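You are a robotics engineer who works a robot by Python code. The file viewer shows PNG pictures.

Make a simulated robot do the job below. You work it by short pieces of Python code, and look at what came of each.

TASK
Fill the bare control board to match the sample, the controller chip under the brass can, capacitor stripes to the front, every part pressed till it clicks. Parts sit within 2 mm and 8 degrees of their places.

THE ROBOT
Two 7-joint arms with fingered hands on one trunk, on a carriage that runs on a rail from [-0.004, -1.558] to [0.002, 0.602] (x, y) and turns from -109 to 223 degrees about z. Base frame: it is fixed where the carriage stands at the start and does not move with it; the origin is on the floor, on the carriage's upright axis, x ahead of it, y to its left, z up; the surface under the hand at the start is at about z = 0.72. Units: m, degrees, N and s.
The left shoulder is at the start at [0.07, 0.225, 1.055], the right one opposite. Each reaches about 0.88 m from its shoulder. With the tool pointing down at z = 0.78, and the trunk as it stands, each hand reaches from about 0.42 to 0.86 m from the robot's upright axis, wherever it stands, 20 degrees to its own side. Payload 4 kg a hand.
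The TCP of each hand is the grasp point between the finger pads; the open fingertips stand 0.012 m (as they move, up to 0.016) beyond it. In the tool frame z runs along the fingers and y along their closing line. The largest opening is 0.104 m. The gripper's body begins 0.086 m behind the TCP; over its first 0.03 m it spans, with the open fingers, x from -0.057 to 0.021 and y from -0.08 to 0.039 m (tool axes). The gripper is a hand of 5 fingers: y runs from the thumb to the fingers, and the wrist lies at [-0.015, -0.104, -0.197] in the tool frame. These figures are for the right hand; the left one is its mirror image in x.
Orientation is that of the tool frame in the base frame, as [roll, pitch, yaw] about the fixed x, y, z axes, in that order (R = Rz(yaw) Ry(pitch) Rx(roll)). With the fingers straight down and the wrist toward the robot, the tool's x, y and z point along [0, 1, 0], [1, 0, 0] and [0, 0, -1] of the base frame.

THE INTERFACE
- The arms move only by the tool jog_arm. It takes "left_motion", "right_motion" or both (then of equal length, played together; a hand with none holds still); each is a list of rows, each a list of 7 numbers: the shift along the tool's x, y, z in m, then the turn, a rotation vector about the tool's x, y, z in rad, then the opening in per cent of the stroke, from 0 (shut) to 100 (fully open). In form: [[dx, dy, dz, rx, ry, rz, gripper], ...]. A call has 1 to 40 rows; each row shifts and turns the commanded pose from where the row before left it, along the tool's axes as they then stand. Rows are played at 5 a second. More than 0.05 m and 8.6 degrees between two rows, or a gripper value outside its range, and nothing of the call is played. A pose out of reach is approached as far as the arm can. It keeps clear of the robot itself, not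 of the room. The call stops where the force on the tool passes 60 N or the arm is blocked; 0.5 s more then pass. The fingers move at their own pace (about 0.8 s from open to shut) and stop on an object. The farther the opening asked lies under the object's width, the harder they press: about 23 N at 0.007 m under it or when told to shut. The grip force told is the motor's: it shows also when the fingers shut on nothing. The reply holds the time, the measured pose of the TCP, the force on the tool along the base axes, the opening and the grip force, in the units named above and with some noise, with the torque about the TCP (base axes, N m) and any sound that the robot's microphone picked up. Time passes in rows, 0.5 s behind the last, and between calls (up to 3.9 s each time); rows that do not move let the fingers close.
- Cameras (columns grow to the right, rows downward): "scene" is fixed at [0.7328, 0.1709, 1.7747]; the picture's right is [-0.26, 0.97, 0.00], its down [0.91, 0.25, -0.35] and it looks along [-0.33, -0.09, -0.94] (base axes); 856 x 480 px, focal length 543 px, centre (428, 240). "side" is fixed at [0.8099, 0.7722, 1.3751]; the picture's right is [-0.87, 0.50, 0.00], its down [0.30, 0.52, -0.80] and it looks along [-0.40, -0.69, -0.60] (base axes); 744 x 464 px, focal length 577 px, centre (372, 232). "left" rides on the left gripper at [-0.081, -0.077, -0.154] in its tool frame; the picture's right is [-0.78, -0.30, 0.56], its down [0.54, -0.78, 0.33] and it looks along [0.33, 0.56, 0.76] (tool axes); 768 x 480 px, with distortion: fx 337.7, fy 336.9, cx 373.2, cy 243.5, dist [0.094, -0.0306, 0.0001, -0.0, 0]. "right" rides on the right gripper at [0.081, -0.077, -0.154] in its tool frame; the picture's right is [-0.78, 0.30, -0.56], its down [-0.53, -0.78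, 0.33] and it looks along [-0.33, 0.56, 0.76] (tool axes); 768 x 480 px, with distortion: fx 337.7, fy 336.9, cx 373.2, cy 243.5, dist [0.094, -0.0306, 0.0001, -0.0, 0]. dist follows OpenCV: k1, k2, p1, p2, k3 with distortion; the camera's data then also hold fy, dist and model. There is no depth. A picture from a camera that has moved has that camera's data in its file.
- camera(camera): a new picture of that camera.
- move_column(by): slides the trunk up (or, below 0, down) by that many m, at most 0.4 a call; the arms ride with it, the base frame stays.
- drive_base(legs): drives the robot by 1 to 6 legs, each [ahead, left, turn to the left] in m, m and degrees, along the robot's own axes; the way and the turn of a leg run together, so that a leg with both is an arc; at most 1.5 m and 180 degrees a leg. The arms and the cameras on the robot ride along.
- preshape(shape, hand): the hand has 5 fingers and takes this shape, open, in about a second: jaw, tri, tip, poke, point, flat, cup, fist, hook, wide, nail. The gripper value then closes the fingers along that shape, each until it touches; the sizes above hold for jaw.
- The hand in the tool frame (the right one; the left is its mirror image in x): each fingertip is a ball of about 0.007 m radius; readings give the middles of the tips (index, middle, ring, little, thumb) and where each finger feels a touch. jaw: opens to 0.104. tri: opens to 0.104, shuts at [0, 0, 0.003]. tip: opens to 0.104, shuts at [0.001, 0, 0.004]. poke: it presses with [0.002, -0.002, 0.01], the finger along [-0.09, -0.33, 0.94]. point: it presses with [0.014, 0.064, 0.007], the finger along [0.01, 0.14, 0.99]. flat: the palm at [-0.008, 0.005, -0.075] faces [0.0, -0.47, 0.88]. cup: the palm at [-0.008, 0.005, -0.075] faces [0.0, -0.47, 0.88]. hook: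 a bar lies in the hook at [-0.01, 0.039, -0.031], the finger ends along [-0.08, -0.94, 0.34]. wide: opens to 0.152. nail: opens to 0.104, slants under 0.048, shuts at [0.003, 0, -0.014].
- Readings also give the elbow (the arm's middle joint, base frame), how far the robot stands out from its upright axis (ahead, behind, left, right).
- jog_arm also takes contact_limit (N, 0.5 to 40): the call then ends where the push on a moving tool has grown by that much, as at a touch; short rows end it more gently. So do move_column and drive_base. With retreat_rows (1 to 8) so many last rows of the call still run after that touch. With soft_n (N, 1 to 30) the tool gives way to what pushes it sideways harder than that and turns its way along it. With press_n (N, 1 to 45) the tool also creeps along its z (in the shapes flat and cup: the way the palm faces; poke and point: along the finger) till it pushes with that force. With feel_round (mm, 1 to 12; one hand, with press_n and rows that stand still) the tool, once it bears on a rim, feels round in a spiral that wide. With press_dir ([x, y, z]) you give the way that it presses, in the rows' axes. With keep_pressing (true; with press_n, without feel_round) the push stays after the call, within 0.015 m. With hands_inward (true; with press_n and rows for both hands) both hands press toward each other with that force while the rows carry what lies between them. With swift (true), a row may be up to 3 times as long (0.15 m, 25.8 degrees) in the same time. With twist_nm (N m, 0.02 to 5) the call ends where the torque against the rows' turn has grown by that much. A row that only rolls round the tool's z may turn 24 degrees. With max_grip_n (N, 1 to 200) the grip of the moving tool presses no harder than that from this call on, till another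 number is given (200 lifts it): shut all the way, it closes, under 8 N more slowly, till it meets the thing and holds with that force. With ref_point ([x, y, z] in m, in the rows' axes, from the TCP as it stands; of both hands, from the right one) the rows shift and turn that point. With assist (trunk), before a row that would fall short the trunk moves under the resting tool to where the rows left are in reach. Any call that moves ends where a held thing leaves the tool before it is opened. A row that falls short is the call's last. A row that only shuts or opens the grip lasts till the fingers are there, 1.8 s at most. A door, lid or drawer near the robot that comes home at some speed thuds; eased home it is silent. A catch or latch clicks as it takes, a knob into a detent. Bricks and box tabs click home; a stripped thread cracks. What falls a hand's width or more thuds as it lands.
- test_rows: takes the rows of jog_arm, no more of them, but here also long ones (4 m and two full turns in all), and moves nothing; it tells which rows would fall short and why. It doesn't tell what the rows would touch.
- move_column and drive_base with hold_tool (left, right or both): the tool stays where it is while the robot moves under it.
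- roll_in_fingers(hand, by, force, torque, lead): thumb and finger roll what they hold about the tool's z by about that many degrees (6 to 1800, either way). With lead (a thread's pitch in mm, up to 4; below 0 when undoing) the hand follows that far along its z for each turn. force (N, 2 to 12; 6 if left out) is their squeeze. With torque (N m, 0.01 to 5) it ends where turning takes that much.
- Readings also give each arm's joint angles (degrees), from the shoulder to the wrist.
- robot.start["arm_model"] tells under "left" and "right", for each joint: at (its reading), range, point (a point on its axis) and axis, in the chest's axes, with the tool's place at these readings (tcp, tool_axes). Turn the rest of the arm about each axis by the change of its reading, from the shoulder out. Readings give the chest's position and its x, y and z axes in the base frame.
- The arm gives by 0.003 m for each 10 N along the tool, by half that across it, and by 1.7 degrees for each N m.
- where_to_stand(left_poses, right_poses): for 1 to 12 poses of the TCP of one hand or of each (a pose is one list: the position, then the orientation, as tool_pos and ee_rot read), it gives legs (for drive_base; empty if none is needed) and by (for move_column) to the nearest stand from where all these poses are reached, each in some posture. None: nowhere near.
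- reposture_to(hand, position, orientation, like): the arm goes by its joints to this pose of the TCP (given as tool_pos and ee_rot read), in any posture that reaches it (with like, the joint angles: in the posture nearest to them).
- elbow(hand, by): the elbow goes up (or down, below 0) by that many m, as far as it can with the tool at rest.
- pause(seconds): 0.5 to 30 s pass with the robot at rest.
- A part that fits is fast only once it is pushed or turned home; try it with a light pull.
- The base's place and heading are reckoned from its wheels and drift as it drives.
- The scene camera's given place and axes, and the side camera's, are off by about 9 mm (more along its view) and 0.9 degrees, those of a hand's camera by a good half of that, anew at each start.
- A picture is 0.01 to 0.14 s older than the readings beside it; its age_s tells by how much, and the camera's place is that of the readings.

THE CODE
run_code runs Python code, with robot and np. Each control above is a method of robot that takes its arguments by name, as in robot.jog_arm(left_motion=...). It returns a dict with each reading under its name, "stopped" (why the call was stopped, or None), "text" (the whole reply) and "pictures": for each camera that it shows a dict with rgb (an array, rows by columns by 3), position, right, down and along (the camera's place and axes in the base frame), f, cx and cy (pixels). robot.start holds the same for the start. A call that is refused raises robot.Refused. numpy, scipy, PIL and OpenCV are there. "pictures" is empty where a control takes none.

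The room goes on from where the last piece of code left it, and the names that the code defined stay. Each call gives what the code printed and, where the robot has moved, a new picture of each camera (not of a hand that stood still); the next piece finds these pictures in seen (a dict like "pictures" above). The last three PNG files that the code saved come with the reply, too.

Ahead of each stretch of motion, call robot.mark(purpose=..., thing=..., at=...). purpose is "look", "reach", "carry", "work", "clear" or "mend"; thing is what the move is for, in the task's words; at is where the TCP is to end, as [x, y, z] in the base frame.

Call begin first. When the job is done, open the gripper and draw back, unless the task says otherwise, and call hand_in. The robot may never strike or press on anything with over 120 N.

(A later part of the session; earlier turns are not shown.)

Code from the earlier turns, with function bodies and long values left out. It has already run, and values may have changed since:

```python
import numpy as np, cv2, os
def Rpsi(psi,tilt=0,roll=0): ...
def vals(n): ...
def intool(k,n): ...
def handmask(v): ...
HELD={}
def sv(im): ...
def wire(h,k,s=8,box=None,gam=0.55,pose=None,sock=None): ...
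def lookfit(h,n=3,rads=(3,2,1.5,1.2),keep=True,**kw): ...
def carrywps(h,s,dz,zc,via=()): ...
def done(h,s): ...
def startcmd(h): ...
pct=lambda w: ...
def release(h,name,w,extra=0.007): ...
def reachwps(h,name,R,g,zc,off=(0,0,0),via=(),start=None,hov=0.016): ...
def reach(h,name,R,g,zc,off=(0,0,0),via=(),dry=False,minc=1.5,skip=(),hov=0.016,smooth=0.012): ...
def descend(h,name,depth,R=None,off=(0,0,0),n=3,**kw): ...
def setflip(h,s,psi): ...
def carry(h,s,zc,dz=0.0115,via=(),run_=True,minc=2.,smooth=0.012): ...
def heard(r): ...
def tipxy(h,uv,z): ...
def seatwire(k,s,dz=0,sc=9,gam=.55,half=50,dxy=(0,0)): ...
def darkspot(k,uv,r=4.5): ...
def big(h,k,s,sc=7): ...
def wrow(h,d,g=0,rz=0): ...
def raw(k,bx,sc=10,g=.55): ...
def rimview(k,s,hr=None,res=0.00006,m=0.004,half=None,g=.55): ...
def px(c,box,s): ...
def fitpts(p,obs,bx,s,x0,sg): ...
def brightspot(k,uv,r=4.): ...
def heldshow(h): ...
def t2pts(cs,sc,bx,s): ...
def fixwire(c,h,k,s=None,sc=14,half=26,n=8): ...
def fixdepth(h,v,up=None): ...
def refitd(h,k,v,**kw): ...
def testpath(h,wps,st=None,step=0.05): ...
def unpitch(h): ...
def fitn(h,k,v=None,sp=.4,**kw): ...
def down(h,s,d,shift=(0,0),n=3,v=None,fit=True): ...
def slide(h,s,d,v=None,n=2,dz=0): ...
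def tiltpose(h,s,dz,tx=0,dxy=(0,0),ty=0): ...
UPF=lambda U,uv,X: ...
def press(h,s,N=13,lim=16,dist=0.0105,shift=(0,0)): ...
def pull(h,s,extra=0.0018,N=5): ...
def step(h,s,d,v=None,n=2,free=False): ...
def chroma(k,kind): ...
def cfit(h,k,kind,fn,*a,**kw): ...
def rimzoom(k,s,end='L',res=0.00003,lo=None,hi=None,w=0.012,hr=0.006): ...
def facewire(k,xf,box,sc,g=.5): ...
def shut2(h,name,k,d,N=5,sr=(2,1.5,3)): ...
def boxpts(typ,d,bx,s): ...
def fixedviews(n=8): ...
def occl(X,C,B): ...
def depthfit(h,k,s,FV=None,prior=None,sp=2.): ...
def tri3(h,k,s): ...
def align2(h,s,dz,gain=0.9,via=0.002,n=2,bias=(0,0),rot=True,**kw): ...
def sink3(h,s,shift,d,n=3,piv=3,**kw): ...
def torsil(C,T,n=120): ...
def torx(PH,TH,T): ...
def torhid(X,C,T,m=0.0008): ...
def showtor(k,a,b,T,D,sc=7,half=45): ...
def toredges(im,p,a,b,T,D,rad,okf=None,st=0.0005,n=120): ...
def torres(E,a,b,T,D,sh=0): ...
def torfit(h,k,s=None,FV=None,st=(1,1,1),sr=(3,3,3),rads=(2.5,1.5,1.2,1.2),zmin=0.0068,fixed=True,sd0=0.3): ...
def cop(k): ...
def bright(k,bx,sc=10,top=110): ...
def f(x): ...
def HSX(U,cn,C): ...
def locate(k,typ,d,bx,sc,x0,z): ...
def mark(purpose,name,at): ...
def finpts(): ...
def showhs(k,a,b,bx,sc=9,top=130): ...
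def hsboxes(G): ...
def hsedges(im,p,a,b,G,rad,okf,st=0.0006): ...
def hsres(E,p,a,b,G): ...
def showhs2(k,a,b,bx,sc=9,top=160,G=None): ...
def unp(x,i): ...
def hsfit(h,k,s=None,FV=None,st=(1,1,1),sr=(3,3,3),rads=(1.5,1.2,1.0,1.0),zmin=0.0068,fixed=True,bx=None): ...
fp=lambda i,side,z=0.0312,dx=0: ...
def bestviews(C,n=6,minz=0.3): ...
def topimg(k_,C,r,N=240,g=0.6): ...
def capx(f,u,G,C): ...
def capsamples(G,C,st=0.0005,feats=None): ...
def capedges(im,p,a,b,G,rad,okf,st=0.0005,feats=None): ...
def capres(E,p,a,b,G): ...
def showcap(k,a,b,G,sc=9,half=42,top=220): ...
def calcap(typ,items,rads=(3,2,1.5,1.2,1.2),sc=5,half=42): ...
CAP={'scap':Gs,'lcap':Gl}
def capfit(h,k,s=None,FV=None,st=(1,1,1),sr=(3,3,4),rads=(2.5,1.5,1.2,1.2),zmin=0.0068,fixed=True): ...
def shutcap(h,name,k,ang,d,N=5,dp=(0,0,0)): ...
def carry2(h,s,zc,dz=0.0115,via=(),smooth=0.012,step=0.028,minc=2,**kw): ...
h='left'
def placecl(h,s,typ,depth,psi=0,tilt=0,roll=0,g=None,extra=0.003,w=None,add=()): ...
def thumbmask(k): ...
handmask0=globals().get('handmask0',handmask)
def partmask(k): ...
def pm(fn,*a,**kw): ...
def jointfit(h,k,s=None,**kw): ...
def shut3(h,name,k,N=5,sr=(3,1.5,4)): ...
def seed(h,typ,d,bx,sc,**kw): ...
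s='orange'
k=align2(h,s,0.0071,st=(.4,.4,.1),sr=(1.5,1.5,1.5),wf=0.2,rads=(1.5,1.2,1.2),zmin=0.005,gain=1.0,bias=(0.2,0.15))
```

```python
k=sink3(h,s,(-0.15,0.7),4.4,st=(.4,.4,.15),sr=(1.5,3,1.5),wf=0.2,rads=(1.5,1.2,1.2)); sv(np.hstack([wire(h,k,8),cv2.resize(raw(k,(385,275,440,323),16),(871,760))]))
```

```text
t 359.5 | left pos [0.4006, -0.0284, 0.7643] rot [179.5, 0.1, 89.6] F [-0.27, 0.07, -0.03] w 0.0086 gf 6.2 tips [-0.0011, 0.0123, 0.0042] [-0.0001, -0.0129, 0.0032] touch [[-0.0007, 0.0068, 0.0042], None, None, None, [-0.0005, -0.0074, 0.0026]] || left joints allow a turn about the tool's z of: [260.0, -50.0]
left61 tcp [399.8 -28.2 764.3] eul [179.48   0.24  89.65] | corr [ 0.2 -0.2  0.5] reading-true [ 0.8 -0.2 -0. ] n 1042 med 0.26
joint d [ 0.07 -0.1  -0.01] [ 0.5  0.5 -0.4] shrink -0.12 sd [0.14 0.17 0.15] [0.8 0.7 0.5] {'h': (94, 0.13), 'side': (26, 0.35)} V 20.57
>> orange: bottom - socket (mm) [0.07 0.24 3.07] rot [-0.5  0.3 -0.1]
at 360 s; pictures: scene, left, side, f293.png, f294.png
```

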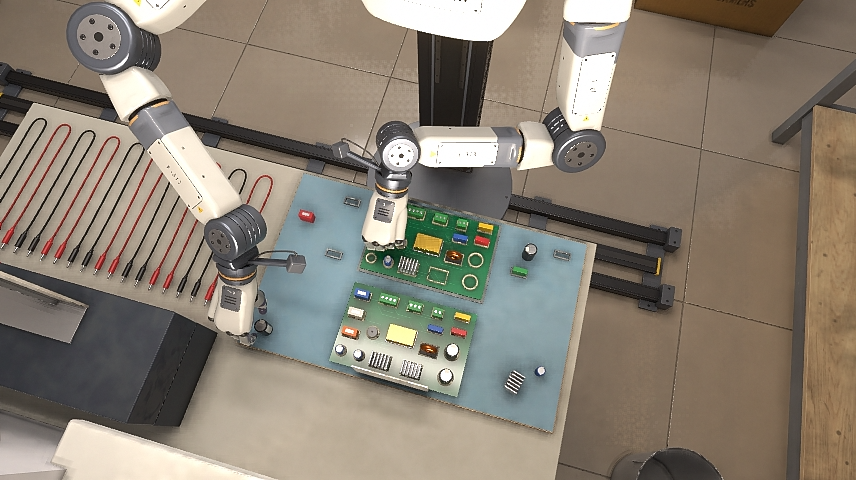

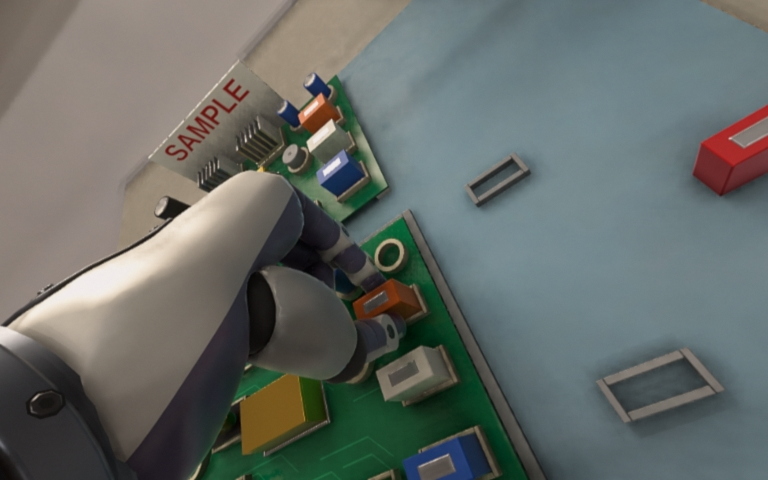

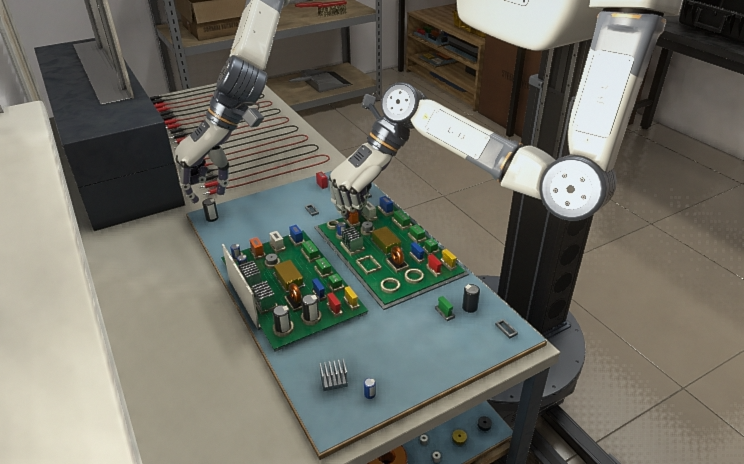

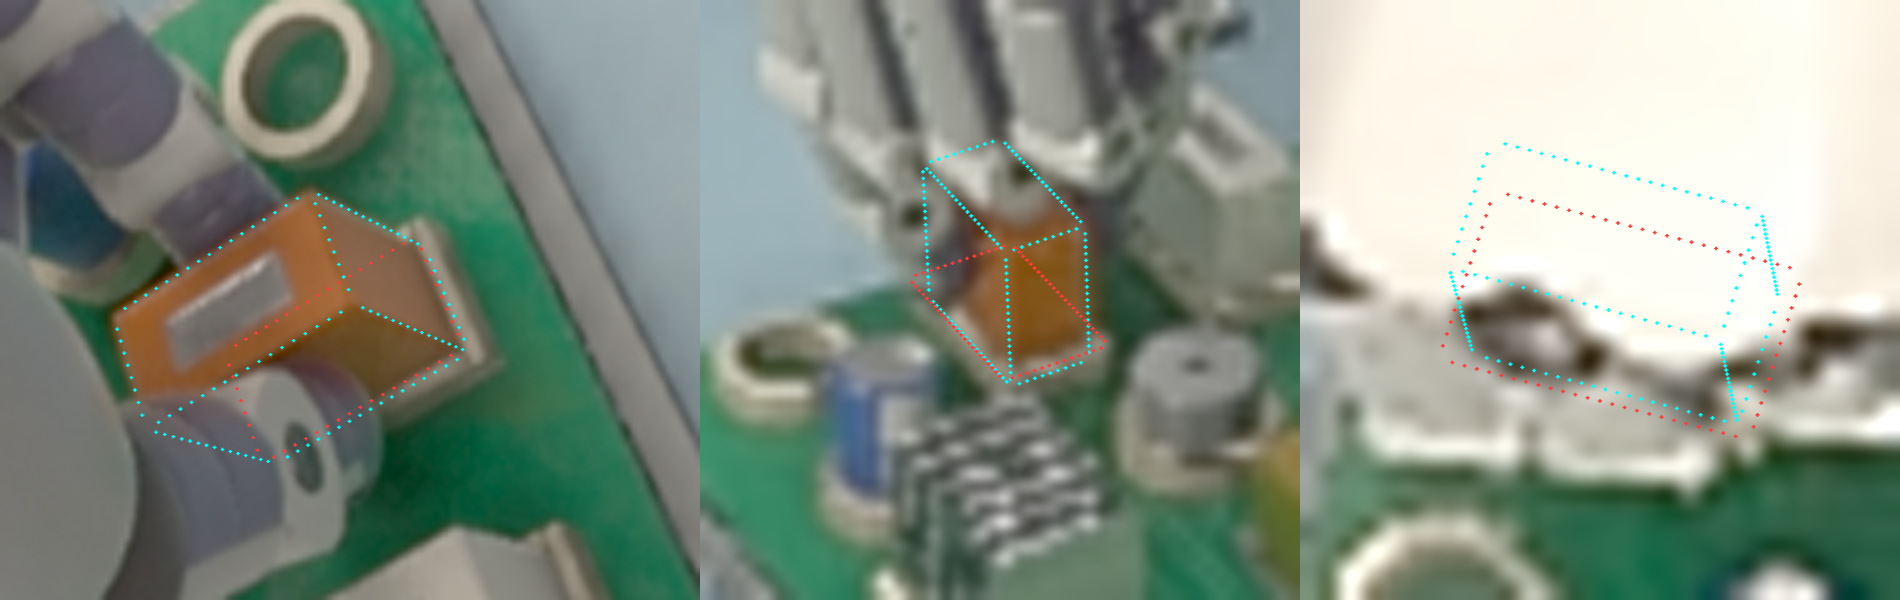

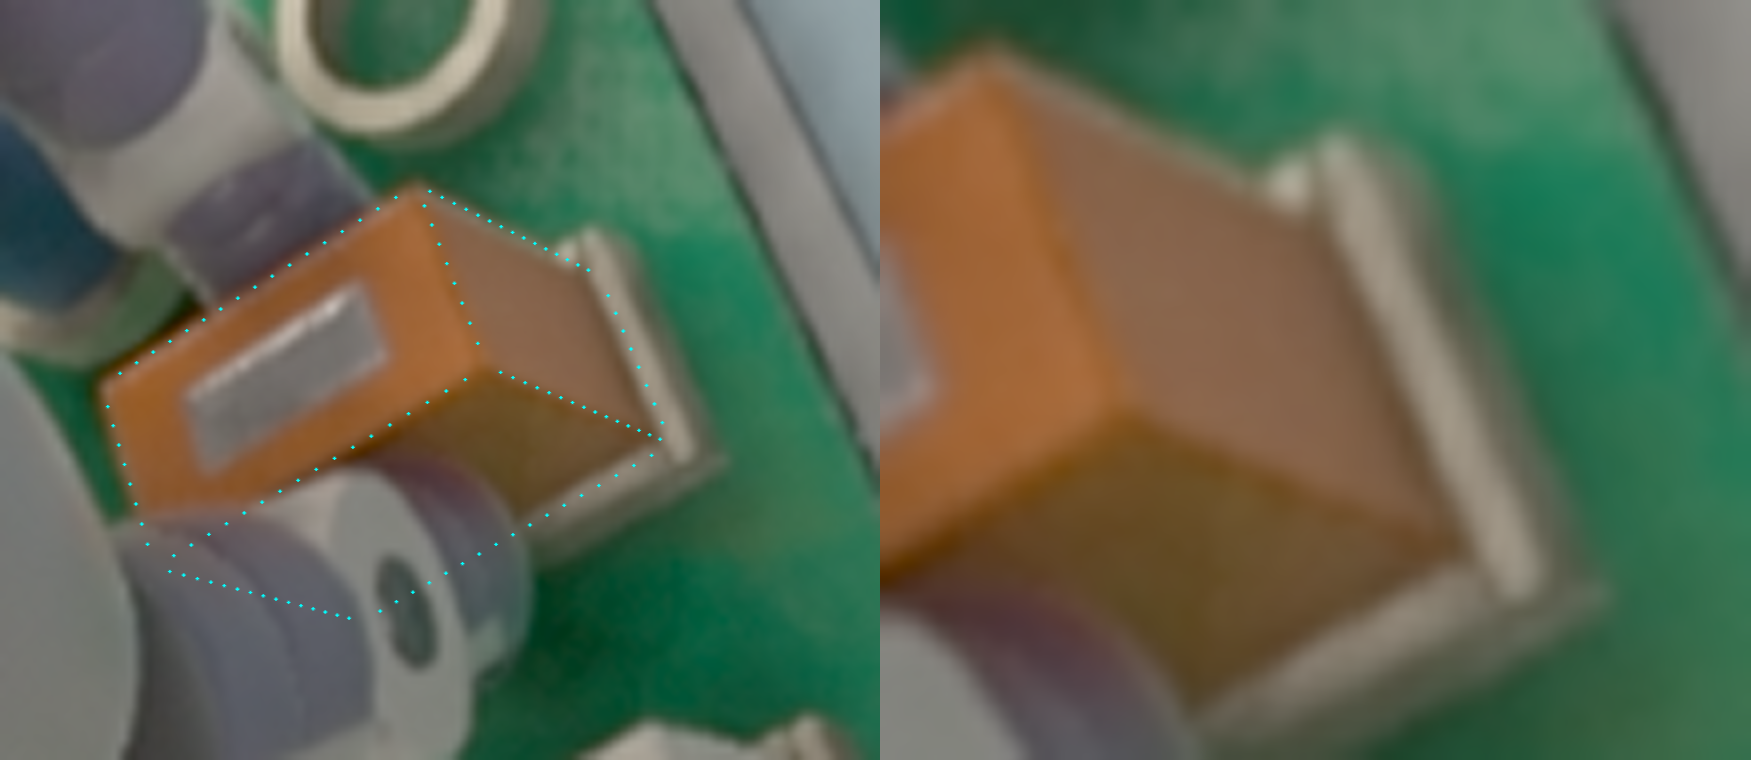

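```python
r=press(h,s,N=11,dist=0.0085,lim=14); ok=heard(r)
if ok: pull(h,s,extra=0.0016)
k=lookfit(h,keep=False); sv(seatwire(k,s,0.0,sc=7,half=55)); print(ok)
Gx,ox=calcap('scap',[('left49','P_scL',0),('left50','P_scL',0),('left56','P_scL',0)],sc=6,half=36)
```

```text
t 361.1 | left pos [0.3999, -0.0288, 0.7599] rot [179.4, 0.2, 89.6] F [-3.0, 1.7, 7.8] w 0.0092 gf 10.9 tips [-0.0007, 0.0109, 0.0032] [0.0, -0.0114, 0.003] touch [[-0.0003, 0.0065, 0.0042], None, None, None, [0.0007, -0.0068, 0.0026]] || left joints allow a turn about the tool's z of: [260.0, -50.0] || heard: snap
t 362.5 | left pos [0.4014, -0.0283, 0.7627] rot [179.6, 0.2, 89.6] F [-0.21, -0.51, 0.66] w 0.007 gf 5.2 tips [-0.0007, 0.0124, 0.0049] [0.0, -0.0114, 0.003] touch [[-0.0005, 0.0071, 0.0043], None, None, None, [0.0003, -0.0065, 0.0028]] || left joints allow a turn about the tool's z of: [260.0, -50.0]
left62 tcp [399.5 -28.6 761.9] eul [179.48   0.24  89.62] | corr [0.7 0.6 0.1] reading-true [1.9 0.3 0.8] n 1067 med 0.23
['heard: snap']
{'R': np.float64(7.85), 'H': np.float64(25.89), 'rd': np.float64(6.41), 'm0': np.float64(2.98), 'm1': np.float64(7.1), 'mw': np.float64(5.77), 'al': np.float64(551.47), 'z0': np.float64(5.8), 'z1': np.float64(24.61), 'hm': np.float64(0.23)} 687 0.1905937247364869
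('left49', 'P_scL', 0) [-0.12  0.08  0.02] -0.1
('left50', 'P_scL', 0) [-0.14  0.01  0.26] -0.4
('left56', 'P_scL', 0) [-0.08  0.37 -0.21] 3.1
at 363 s; pictures: scene, side, f295.png, f296.png
```

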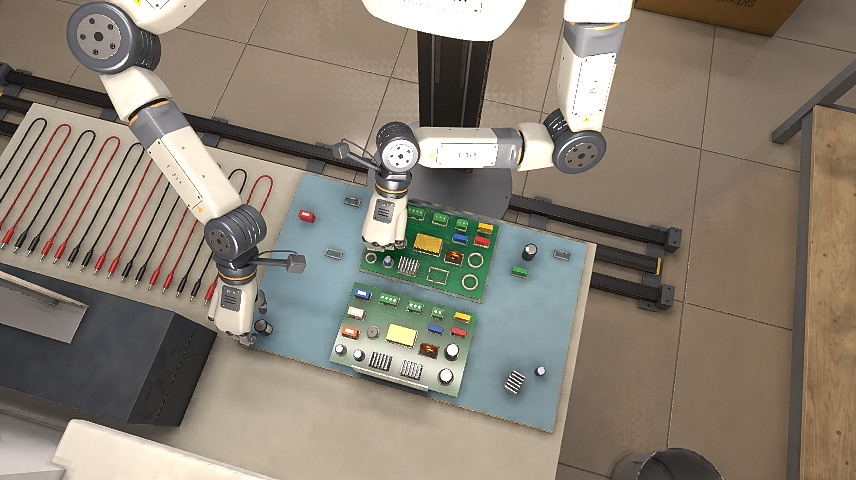

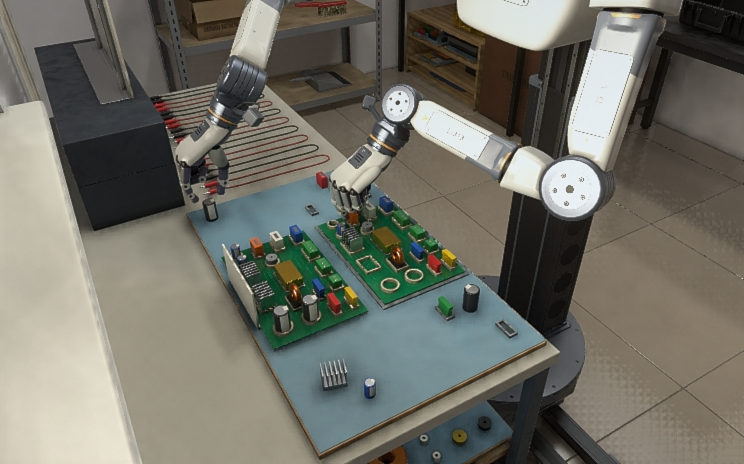

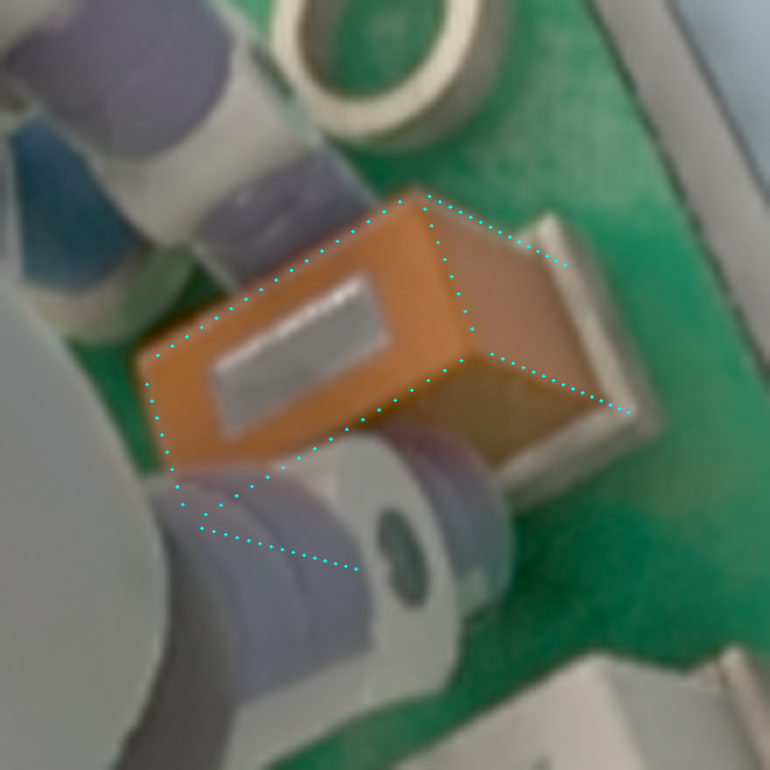

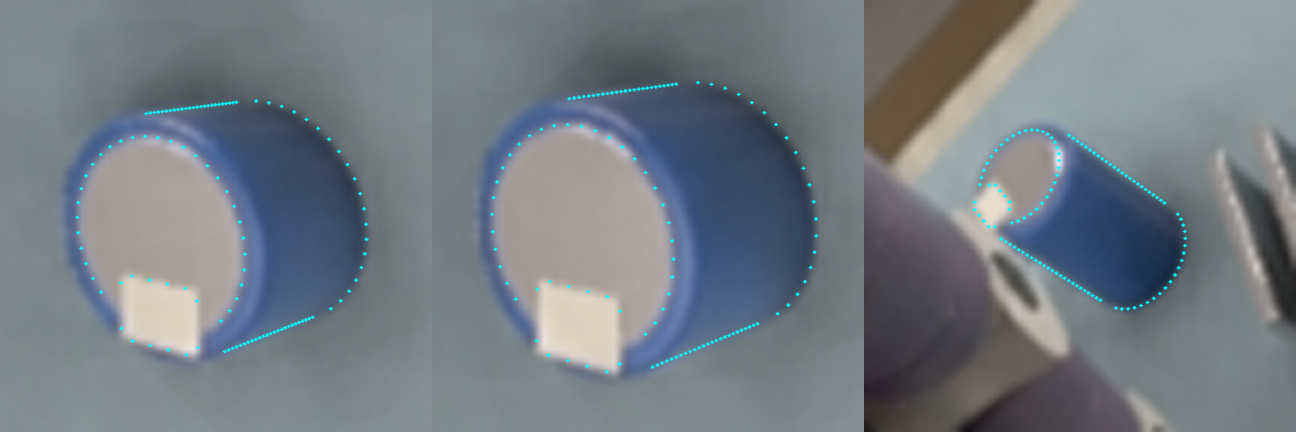

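```python
CAP['scap']=dict(Gx,m1=0.0073)
done(h,'orange'); release(h,'orange',0.0125,0.002)
placecl(h,'sc2','scap',0.008,25)
R=Rpsi(25); w=reachwps(h,'scL',R,pct(0.028),0.802,start=startcmd(h)); tt=testpath(h,w,startcmd(h))
k=reach(h,'scL',R,pct(0.028),0.802,skip=['B_white','B_orange'])
```

```text
t 363.8 | left pos [0.4018, -0.028, 0.7622] rot [179.6, 0.2, 89.7] F [-0.36, -0.31, 0.29] w 0.0114 gf 0.1 tips [-0.0012, 0.0139, 0.0053] [0.0002, -0.0156, 0.004] touch None || left joints allow a turn about the tool's z of: [260.0, -50.0]
sc2 depth 0.008 psi 25 tilt 0 roll 0 clearance left [(5.5, 'B_orange', (0, 8)), (16.6, 'mat', (0, 6))]
    open: clearance left [(3.0, 'B_orange', (0, 7)), (16.6, 'mat', (0, 6))]
every row is in reach
left fingertips at the last pose, as now bent (base frame): [[0.581, 0.337, 0.768], [0.56, 0.339, 0.823], [0.551, 0.352, 0.833], [0.545, 0.362, 0.838], [0.553, 0.325, 0.769]]
clearance left [(10.8, 'P_scL', (50, 0)), (11.7, 'B_hs2', (10, 0)), (16.8, 'mat', (0, 6))]
t 367.8 | left pos [0.5674, 0.3317, 0.7729] rot [-179.8, 0.3, 114.6] F [0.2, 0.9, -0.2] w 0.0292 gf 0.0 tips [0.0002, 0.0197, 0.0034] [-0.0001, -0.0216, 0.0028] touch None || left joints allow a turn about the tool's z of: [160.0, -150.0]
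left63 tcp [566.6 332.3 773.6] eul [-179.67    0.23  114.57] | corr [ 0.5 -0.4 -0.1] reading-true [ 0.8 -0.6 -0.7] n 221 med 0.29
top in tool (array([ 0.7, -0.5, 14.4]), np.float64(-114.6))
at 368 s; pictures: scene, left, side, f297.png
```

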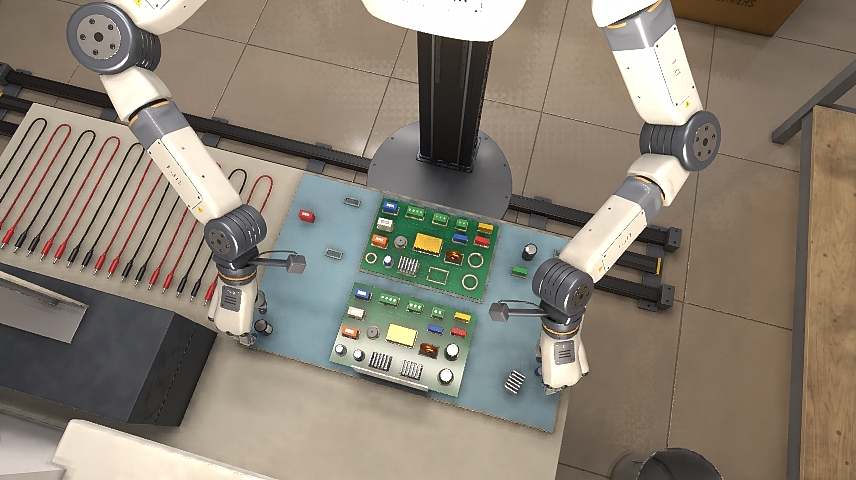

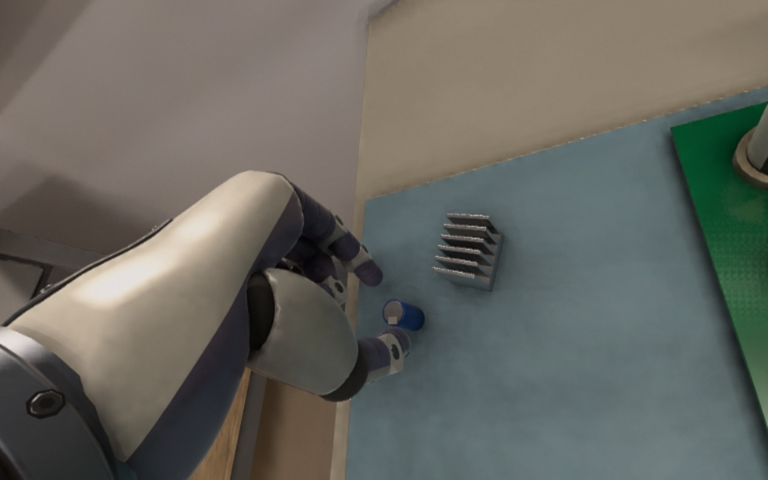

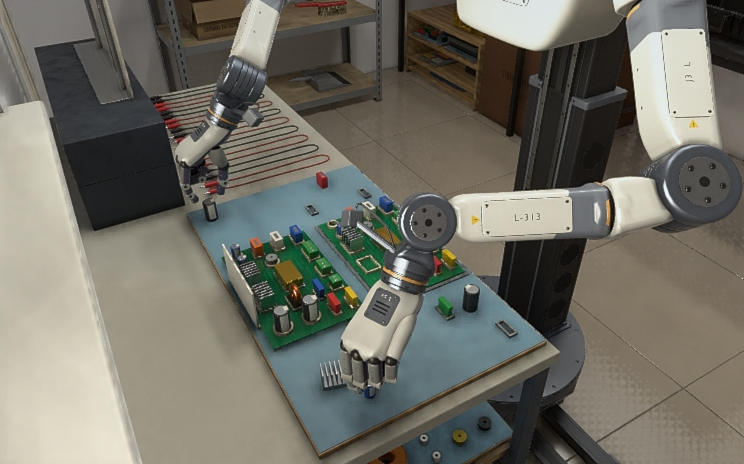

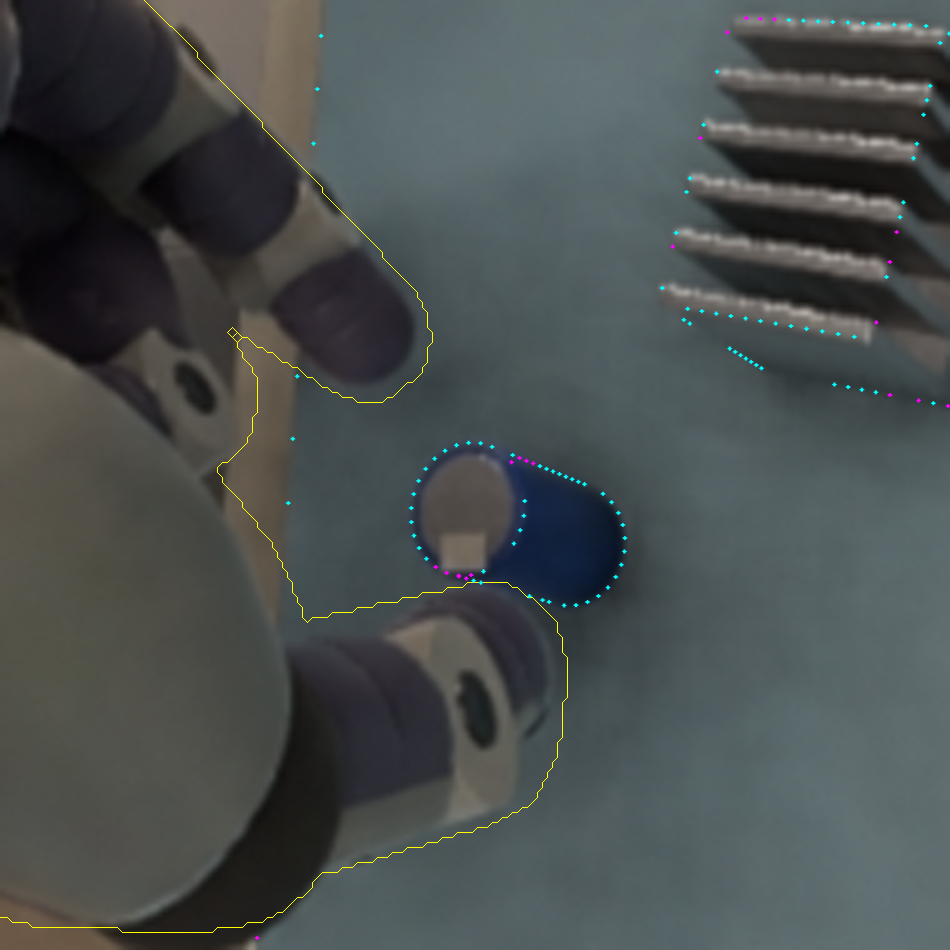

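```python
descend(h,'scL',0.008,R=Rpsi(25),contact_limit=2)
k=lookfit(h); print(intool(k,'P_scL')); F=vals('P_scL'); sv(showcap(k,F[:3],np.eye(3),CAP['scap'],sc=10,half=36))
```

```text
clearance left [(9.2, 'mat', (50, 6)), (28.6, 'P_hsL', (0, 0)), (126.6, 'S_lcapA', (50, 26))]
t 368.9 | left pos [0.5662, 0.3329, 0.755] rot [179.8, 0.2, 115.2] F [-0.9, 1.3, 0.9] w 0.0292 gf 0.1 tips [0.0002, 0.0197, 0.0034] [-0.0001, -0.0216, 0.0028] touch None || left joints allow a turn about the tool's z of: [150.0, -140.0]
left64 tcp [565.4 332.2 754.7] eul [179.79   0.26 115.08] | corr [-0.1  0.2  0.8] reading-true [0.8 0.7 0.3] n 215 med 0.31
(array([ 0.2,  0.6, -4.5]), np.float64(-115.1))
at 369 s; pictures: scene, left, side, f298.png
```

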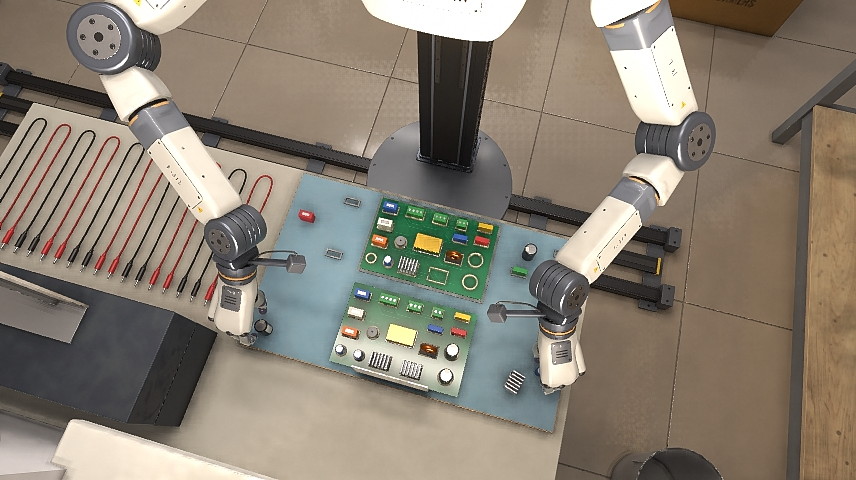

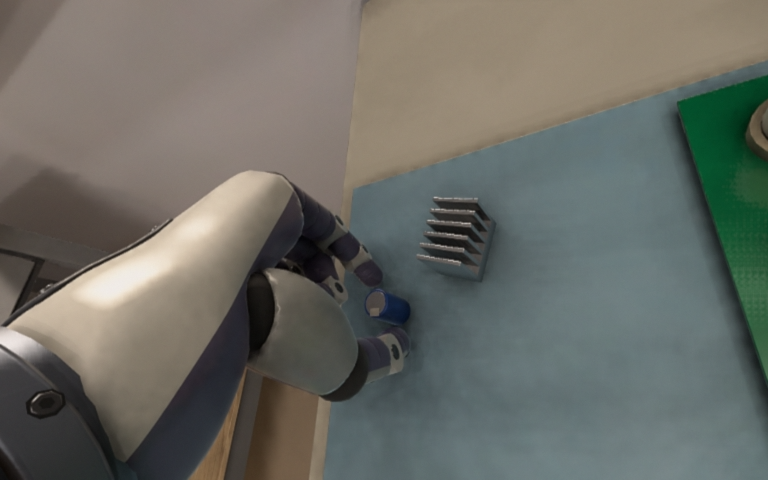

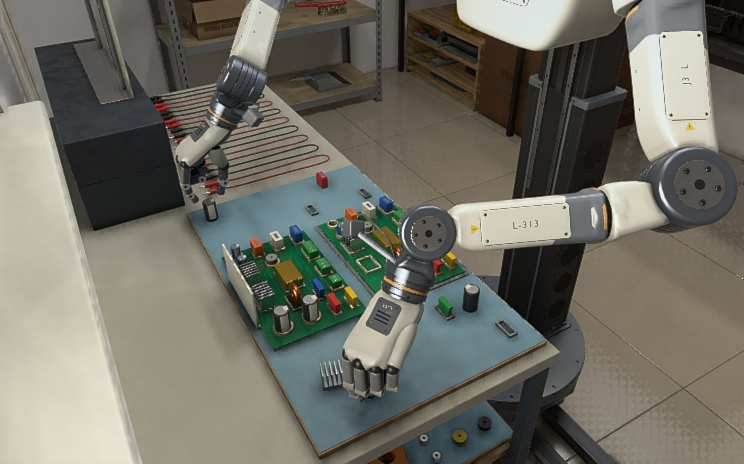

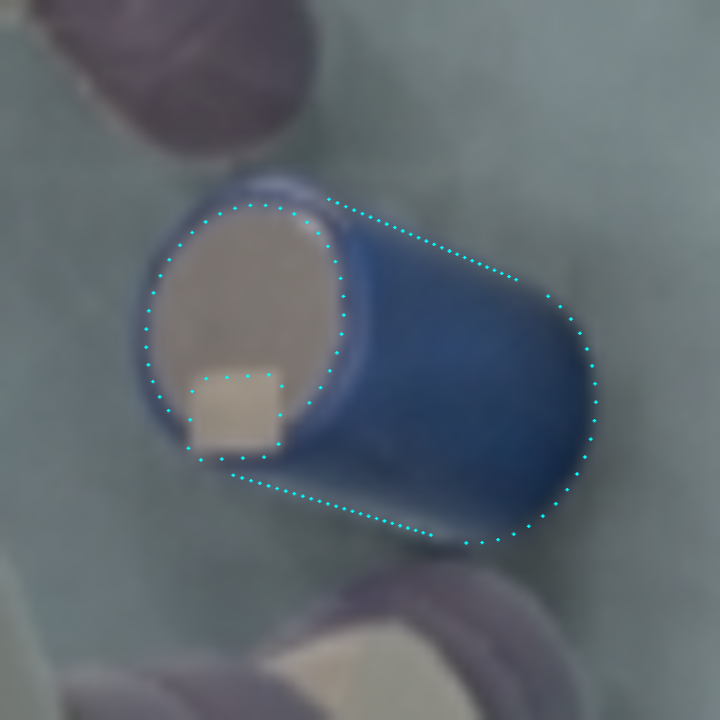

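```python
capfit0=globals().get('capfit0',capfit)
def capfit(*a,**kw): 
    return pm(capfit0,*a,**kw) if handmask is handmask0 else capfit0(*a,**kw)
k=shutcap(h,'scL',k,0,(0,0,0)); s='sc2'; HELD[h]['flip']=-90.
carry(h,s,0.806,run_=False); testpath(h,carrywps(h,s,0.013,0.806))
```

```text
held scL bottom [ 0.36  0.52 21.38] turned since grasp (part axes) [0. 0. 0.]
t 370.2 | left pos [0.5663, 0.3328, 0.7552] rot [179.7, 0.3, 115.2] F [-0.11, -0.17, 0.24] w 0.0144 gf 4.8 tips [-0.0008, 0.0146, 0.004] [0.0011, -0.0132, 0.0026] touch [[-0.0004, 0.0076, 0.0048], None, None, None, [0.0007, -0.0069, 0.0038]] || left joints allow a turn about the tool's z of: [150.0, -140.0]
left65 tcp [566.  332.  754.5] eul [179.77   0.28 115.06] | corr [0.4 0.1 0.4] reading-true [0.3 0.8 0.7] n 144 med 0.34
capfit d [-0.44  0.29  0.03] [1.1 0.5 3.1] dR -0.06 sd [0.1  0.1  0.19] [0.4 0.4 1.9] {'h': 178, 'scene': 64, 'side': 14} med 0.17
held scL bottom [ 0.07  0.49 21.41] turned since grasp (part axes) [ 0.   1.2 -3.1]
clearance left [(9.0, 'B_orange', (48, 6)), (11.1, 'B_hs2', (39, 29)), (14.3, 'S_yellow.top', (19, 27))]
NOT RUN
every row is in reach
left fingertips at the last pose, as now bent (base frame): [[0.449, -0.032, 0.769], [0.428, -0.032, 0.821], [0.417, -0.019, 0.829], [0.411, -0.01, 0.836], [0.425, -0.044, 0.769]]
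at 370 s; pictures: scene, left, side, f299.png
```

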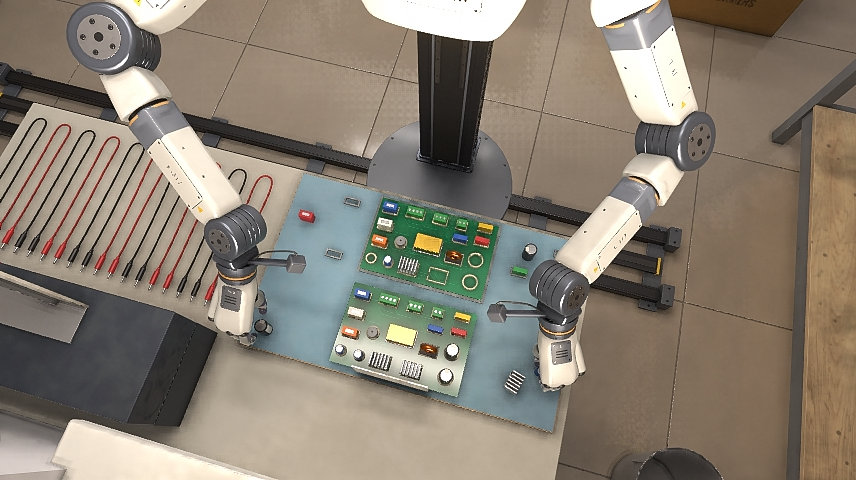

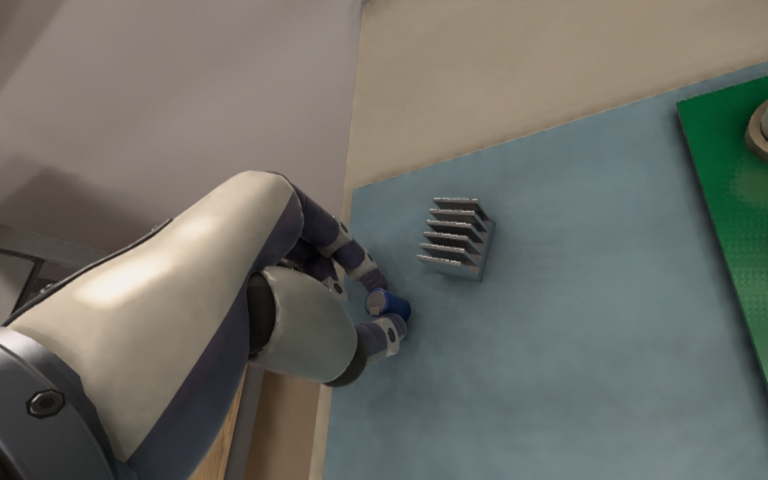

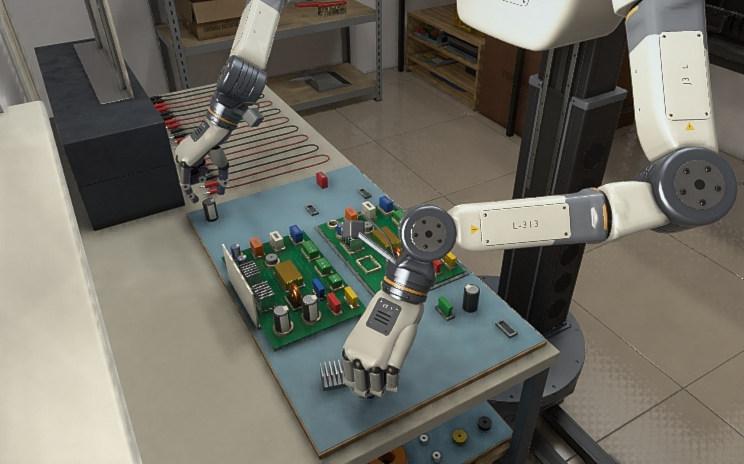

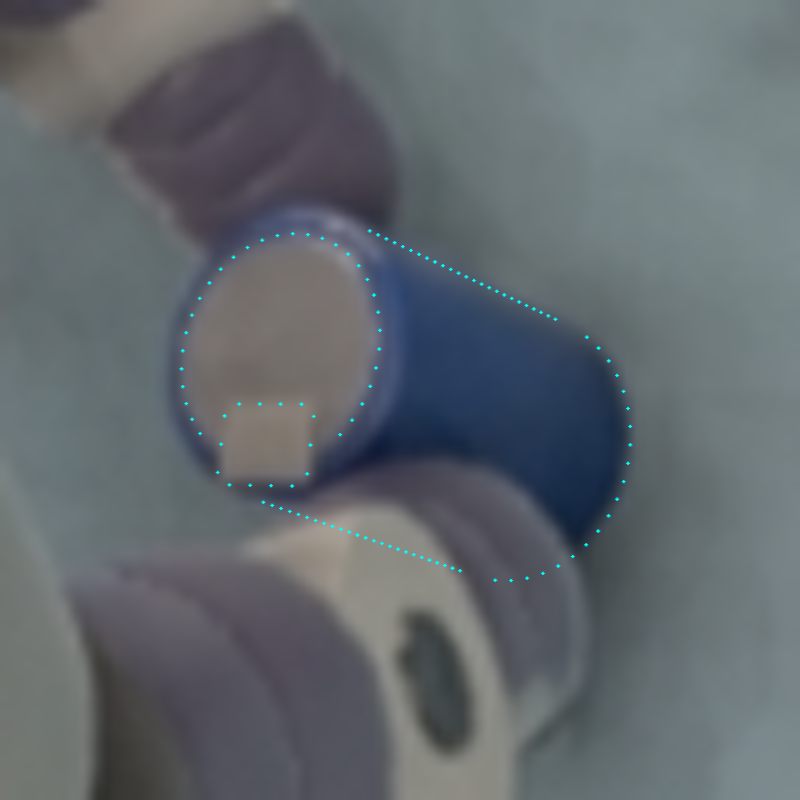

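```python
k=carry2(h,s,0.806,dz=0.0135,step=0.026,st=(1,1,.3),sr=(3,3,4))
```

```text
clearance left [(9.5, 'B_orange', (48, 6)), (11.0, 'B_hs2', (39, 29)), (14.4, 'S_yellow.top', (20, 27))]
end eul [178.7   0.8 118.1]
t 374.6 | left pos [0.4372, -0.0377, 0.7729] rot [178.7, 0.7, 118.1] F [-0.04, -0.01, -0.4] w 0.0143 gf 5.1 tips [-0.0019, 0.013, 0.0028] [-0.0007, -0.0126, 0.003] touch [[-0.0013, 0.0084, 0.003], None, None, None, [-0.0003, -0.0067, 0.0031]] || left joints allow a turn about the tool's z of: [270.0, -10.0]
left66 tcp [437.6 -37.6 773.4] eul [178.73   0.68 118.2 ] | corr [1.6 1.1 0.3] reading-true [-0.4 -0.1 -0.5] n 1066 med 0.27
capfit d [-0.79  0.21  0.01] [-1.6 -1.1 -1.1] dR 0.1 sd [0.11 0.1  0.18] [0.4 0.4 1.8] {'h': 195, 'scene': 0, 'side': 68} med 0.13
held scL bottom [-1.04  1.2  21.4 ] turned since grasp (part axes) [-0.2 -0.7 -2. ]
>> sc2: bottom - socket (mm) [ 3.47 -0.72 11.27] rot [-0.1 -1.8  1.2]
at 375 s; pictures: scene, left, side, f300.png, f301.png
```

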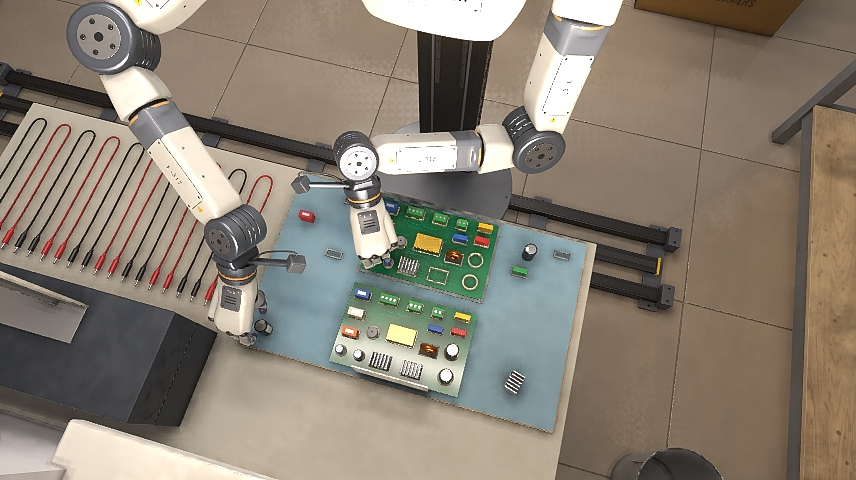

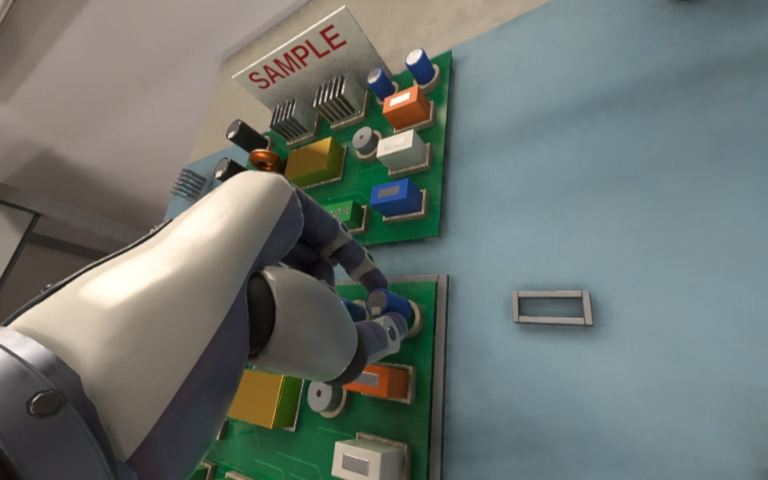

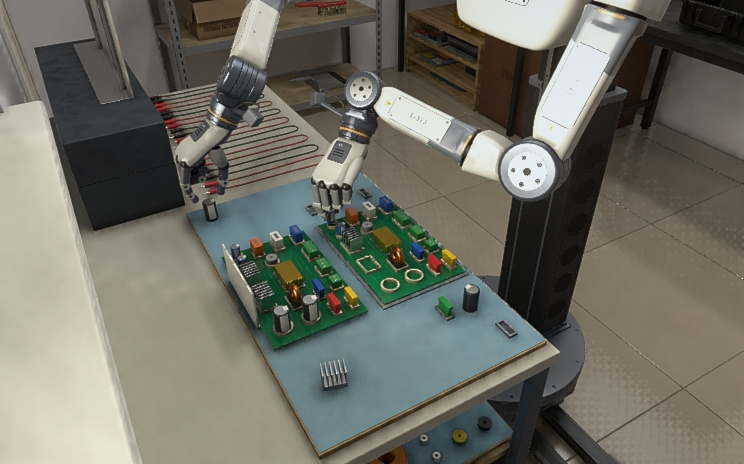

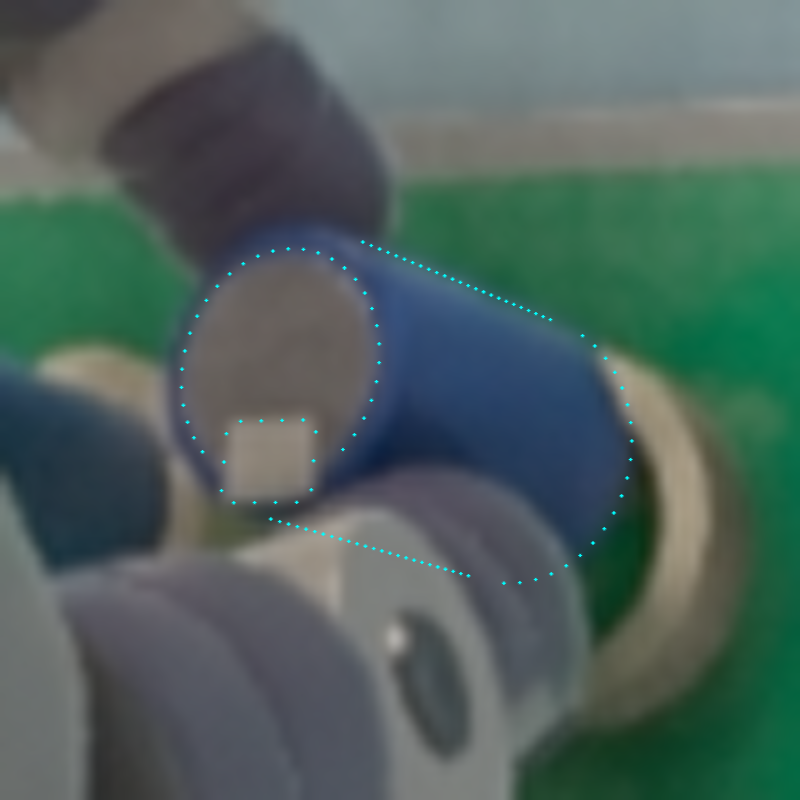

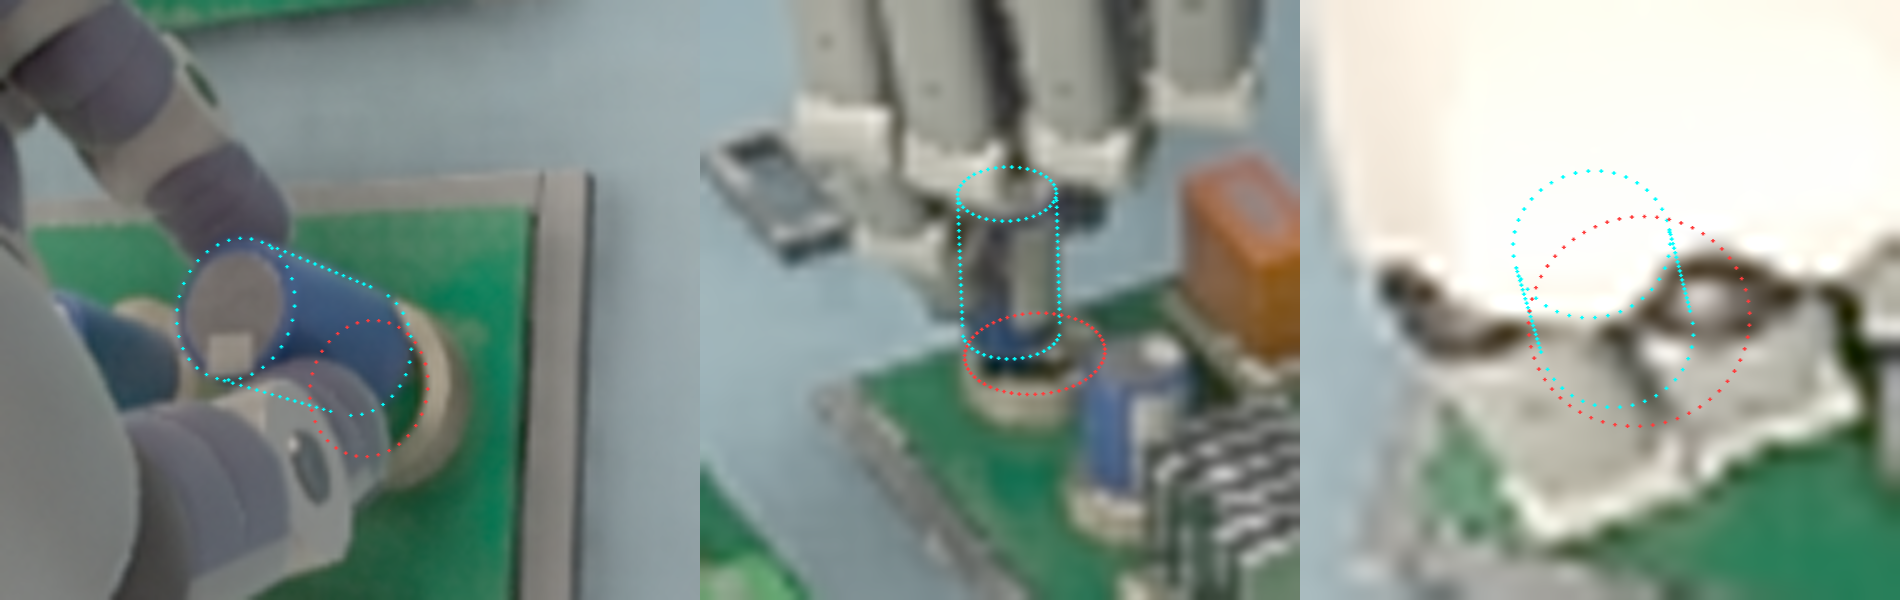

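```python
k=align2(h,s,0.0075,st=(.6,.6,.15),sr=(2,2,2),zmin=0.007,gain=1.0)
```

```text
t 375.5 | left pos [0.4342, -0.0368, 0.7698] rot [-179.9, -0.4, 116.8] F [-0.15, 0.2, -0.26] w 0.0143 gf 4.8 tips [-0.0019, 0.013, 0.0028] [-0.0007, -0.0126, 0.003] touch [[-0.0009, 0.0084, 0.0033], None, None, None, [-0.0014, -0.0068, 0.0032]] || left joints allow a turn about the tool's z of: [270.0, -20.0]
left67 tcp [435.  -37.  770.1] eul [-179.87   -0.42  116.78] | corr [ 0.2 -0.4  0.1] reading-true [-0.8  0.2 -0.3] n 1094 med 0.26
capfit d [0.25 0.02 0.05] [ 0.2  1.5 -0.6] dR 0.22 sd [0.09 0.09 0.13] [0.4 0.4 1.4] {'h': 190, 'scene': 0, 'side': 67} med 0.23
held scL bottom [-0.32  1.18 21.48] turned since grasp (part axes) [ 1.   0.1 -1.4]
>> sc2: bottom - socket (mm) [-0.19  0.67  7.87] rot [1.5 0.7 0.4]
at 376 s; pictures: scene, left, side, f302.png, f303.png
```

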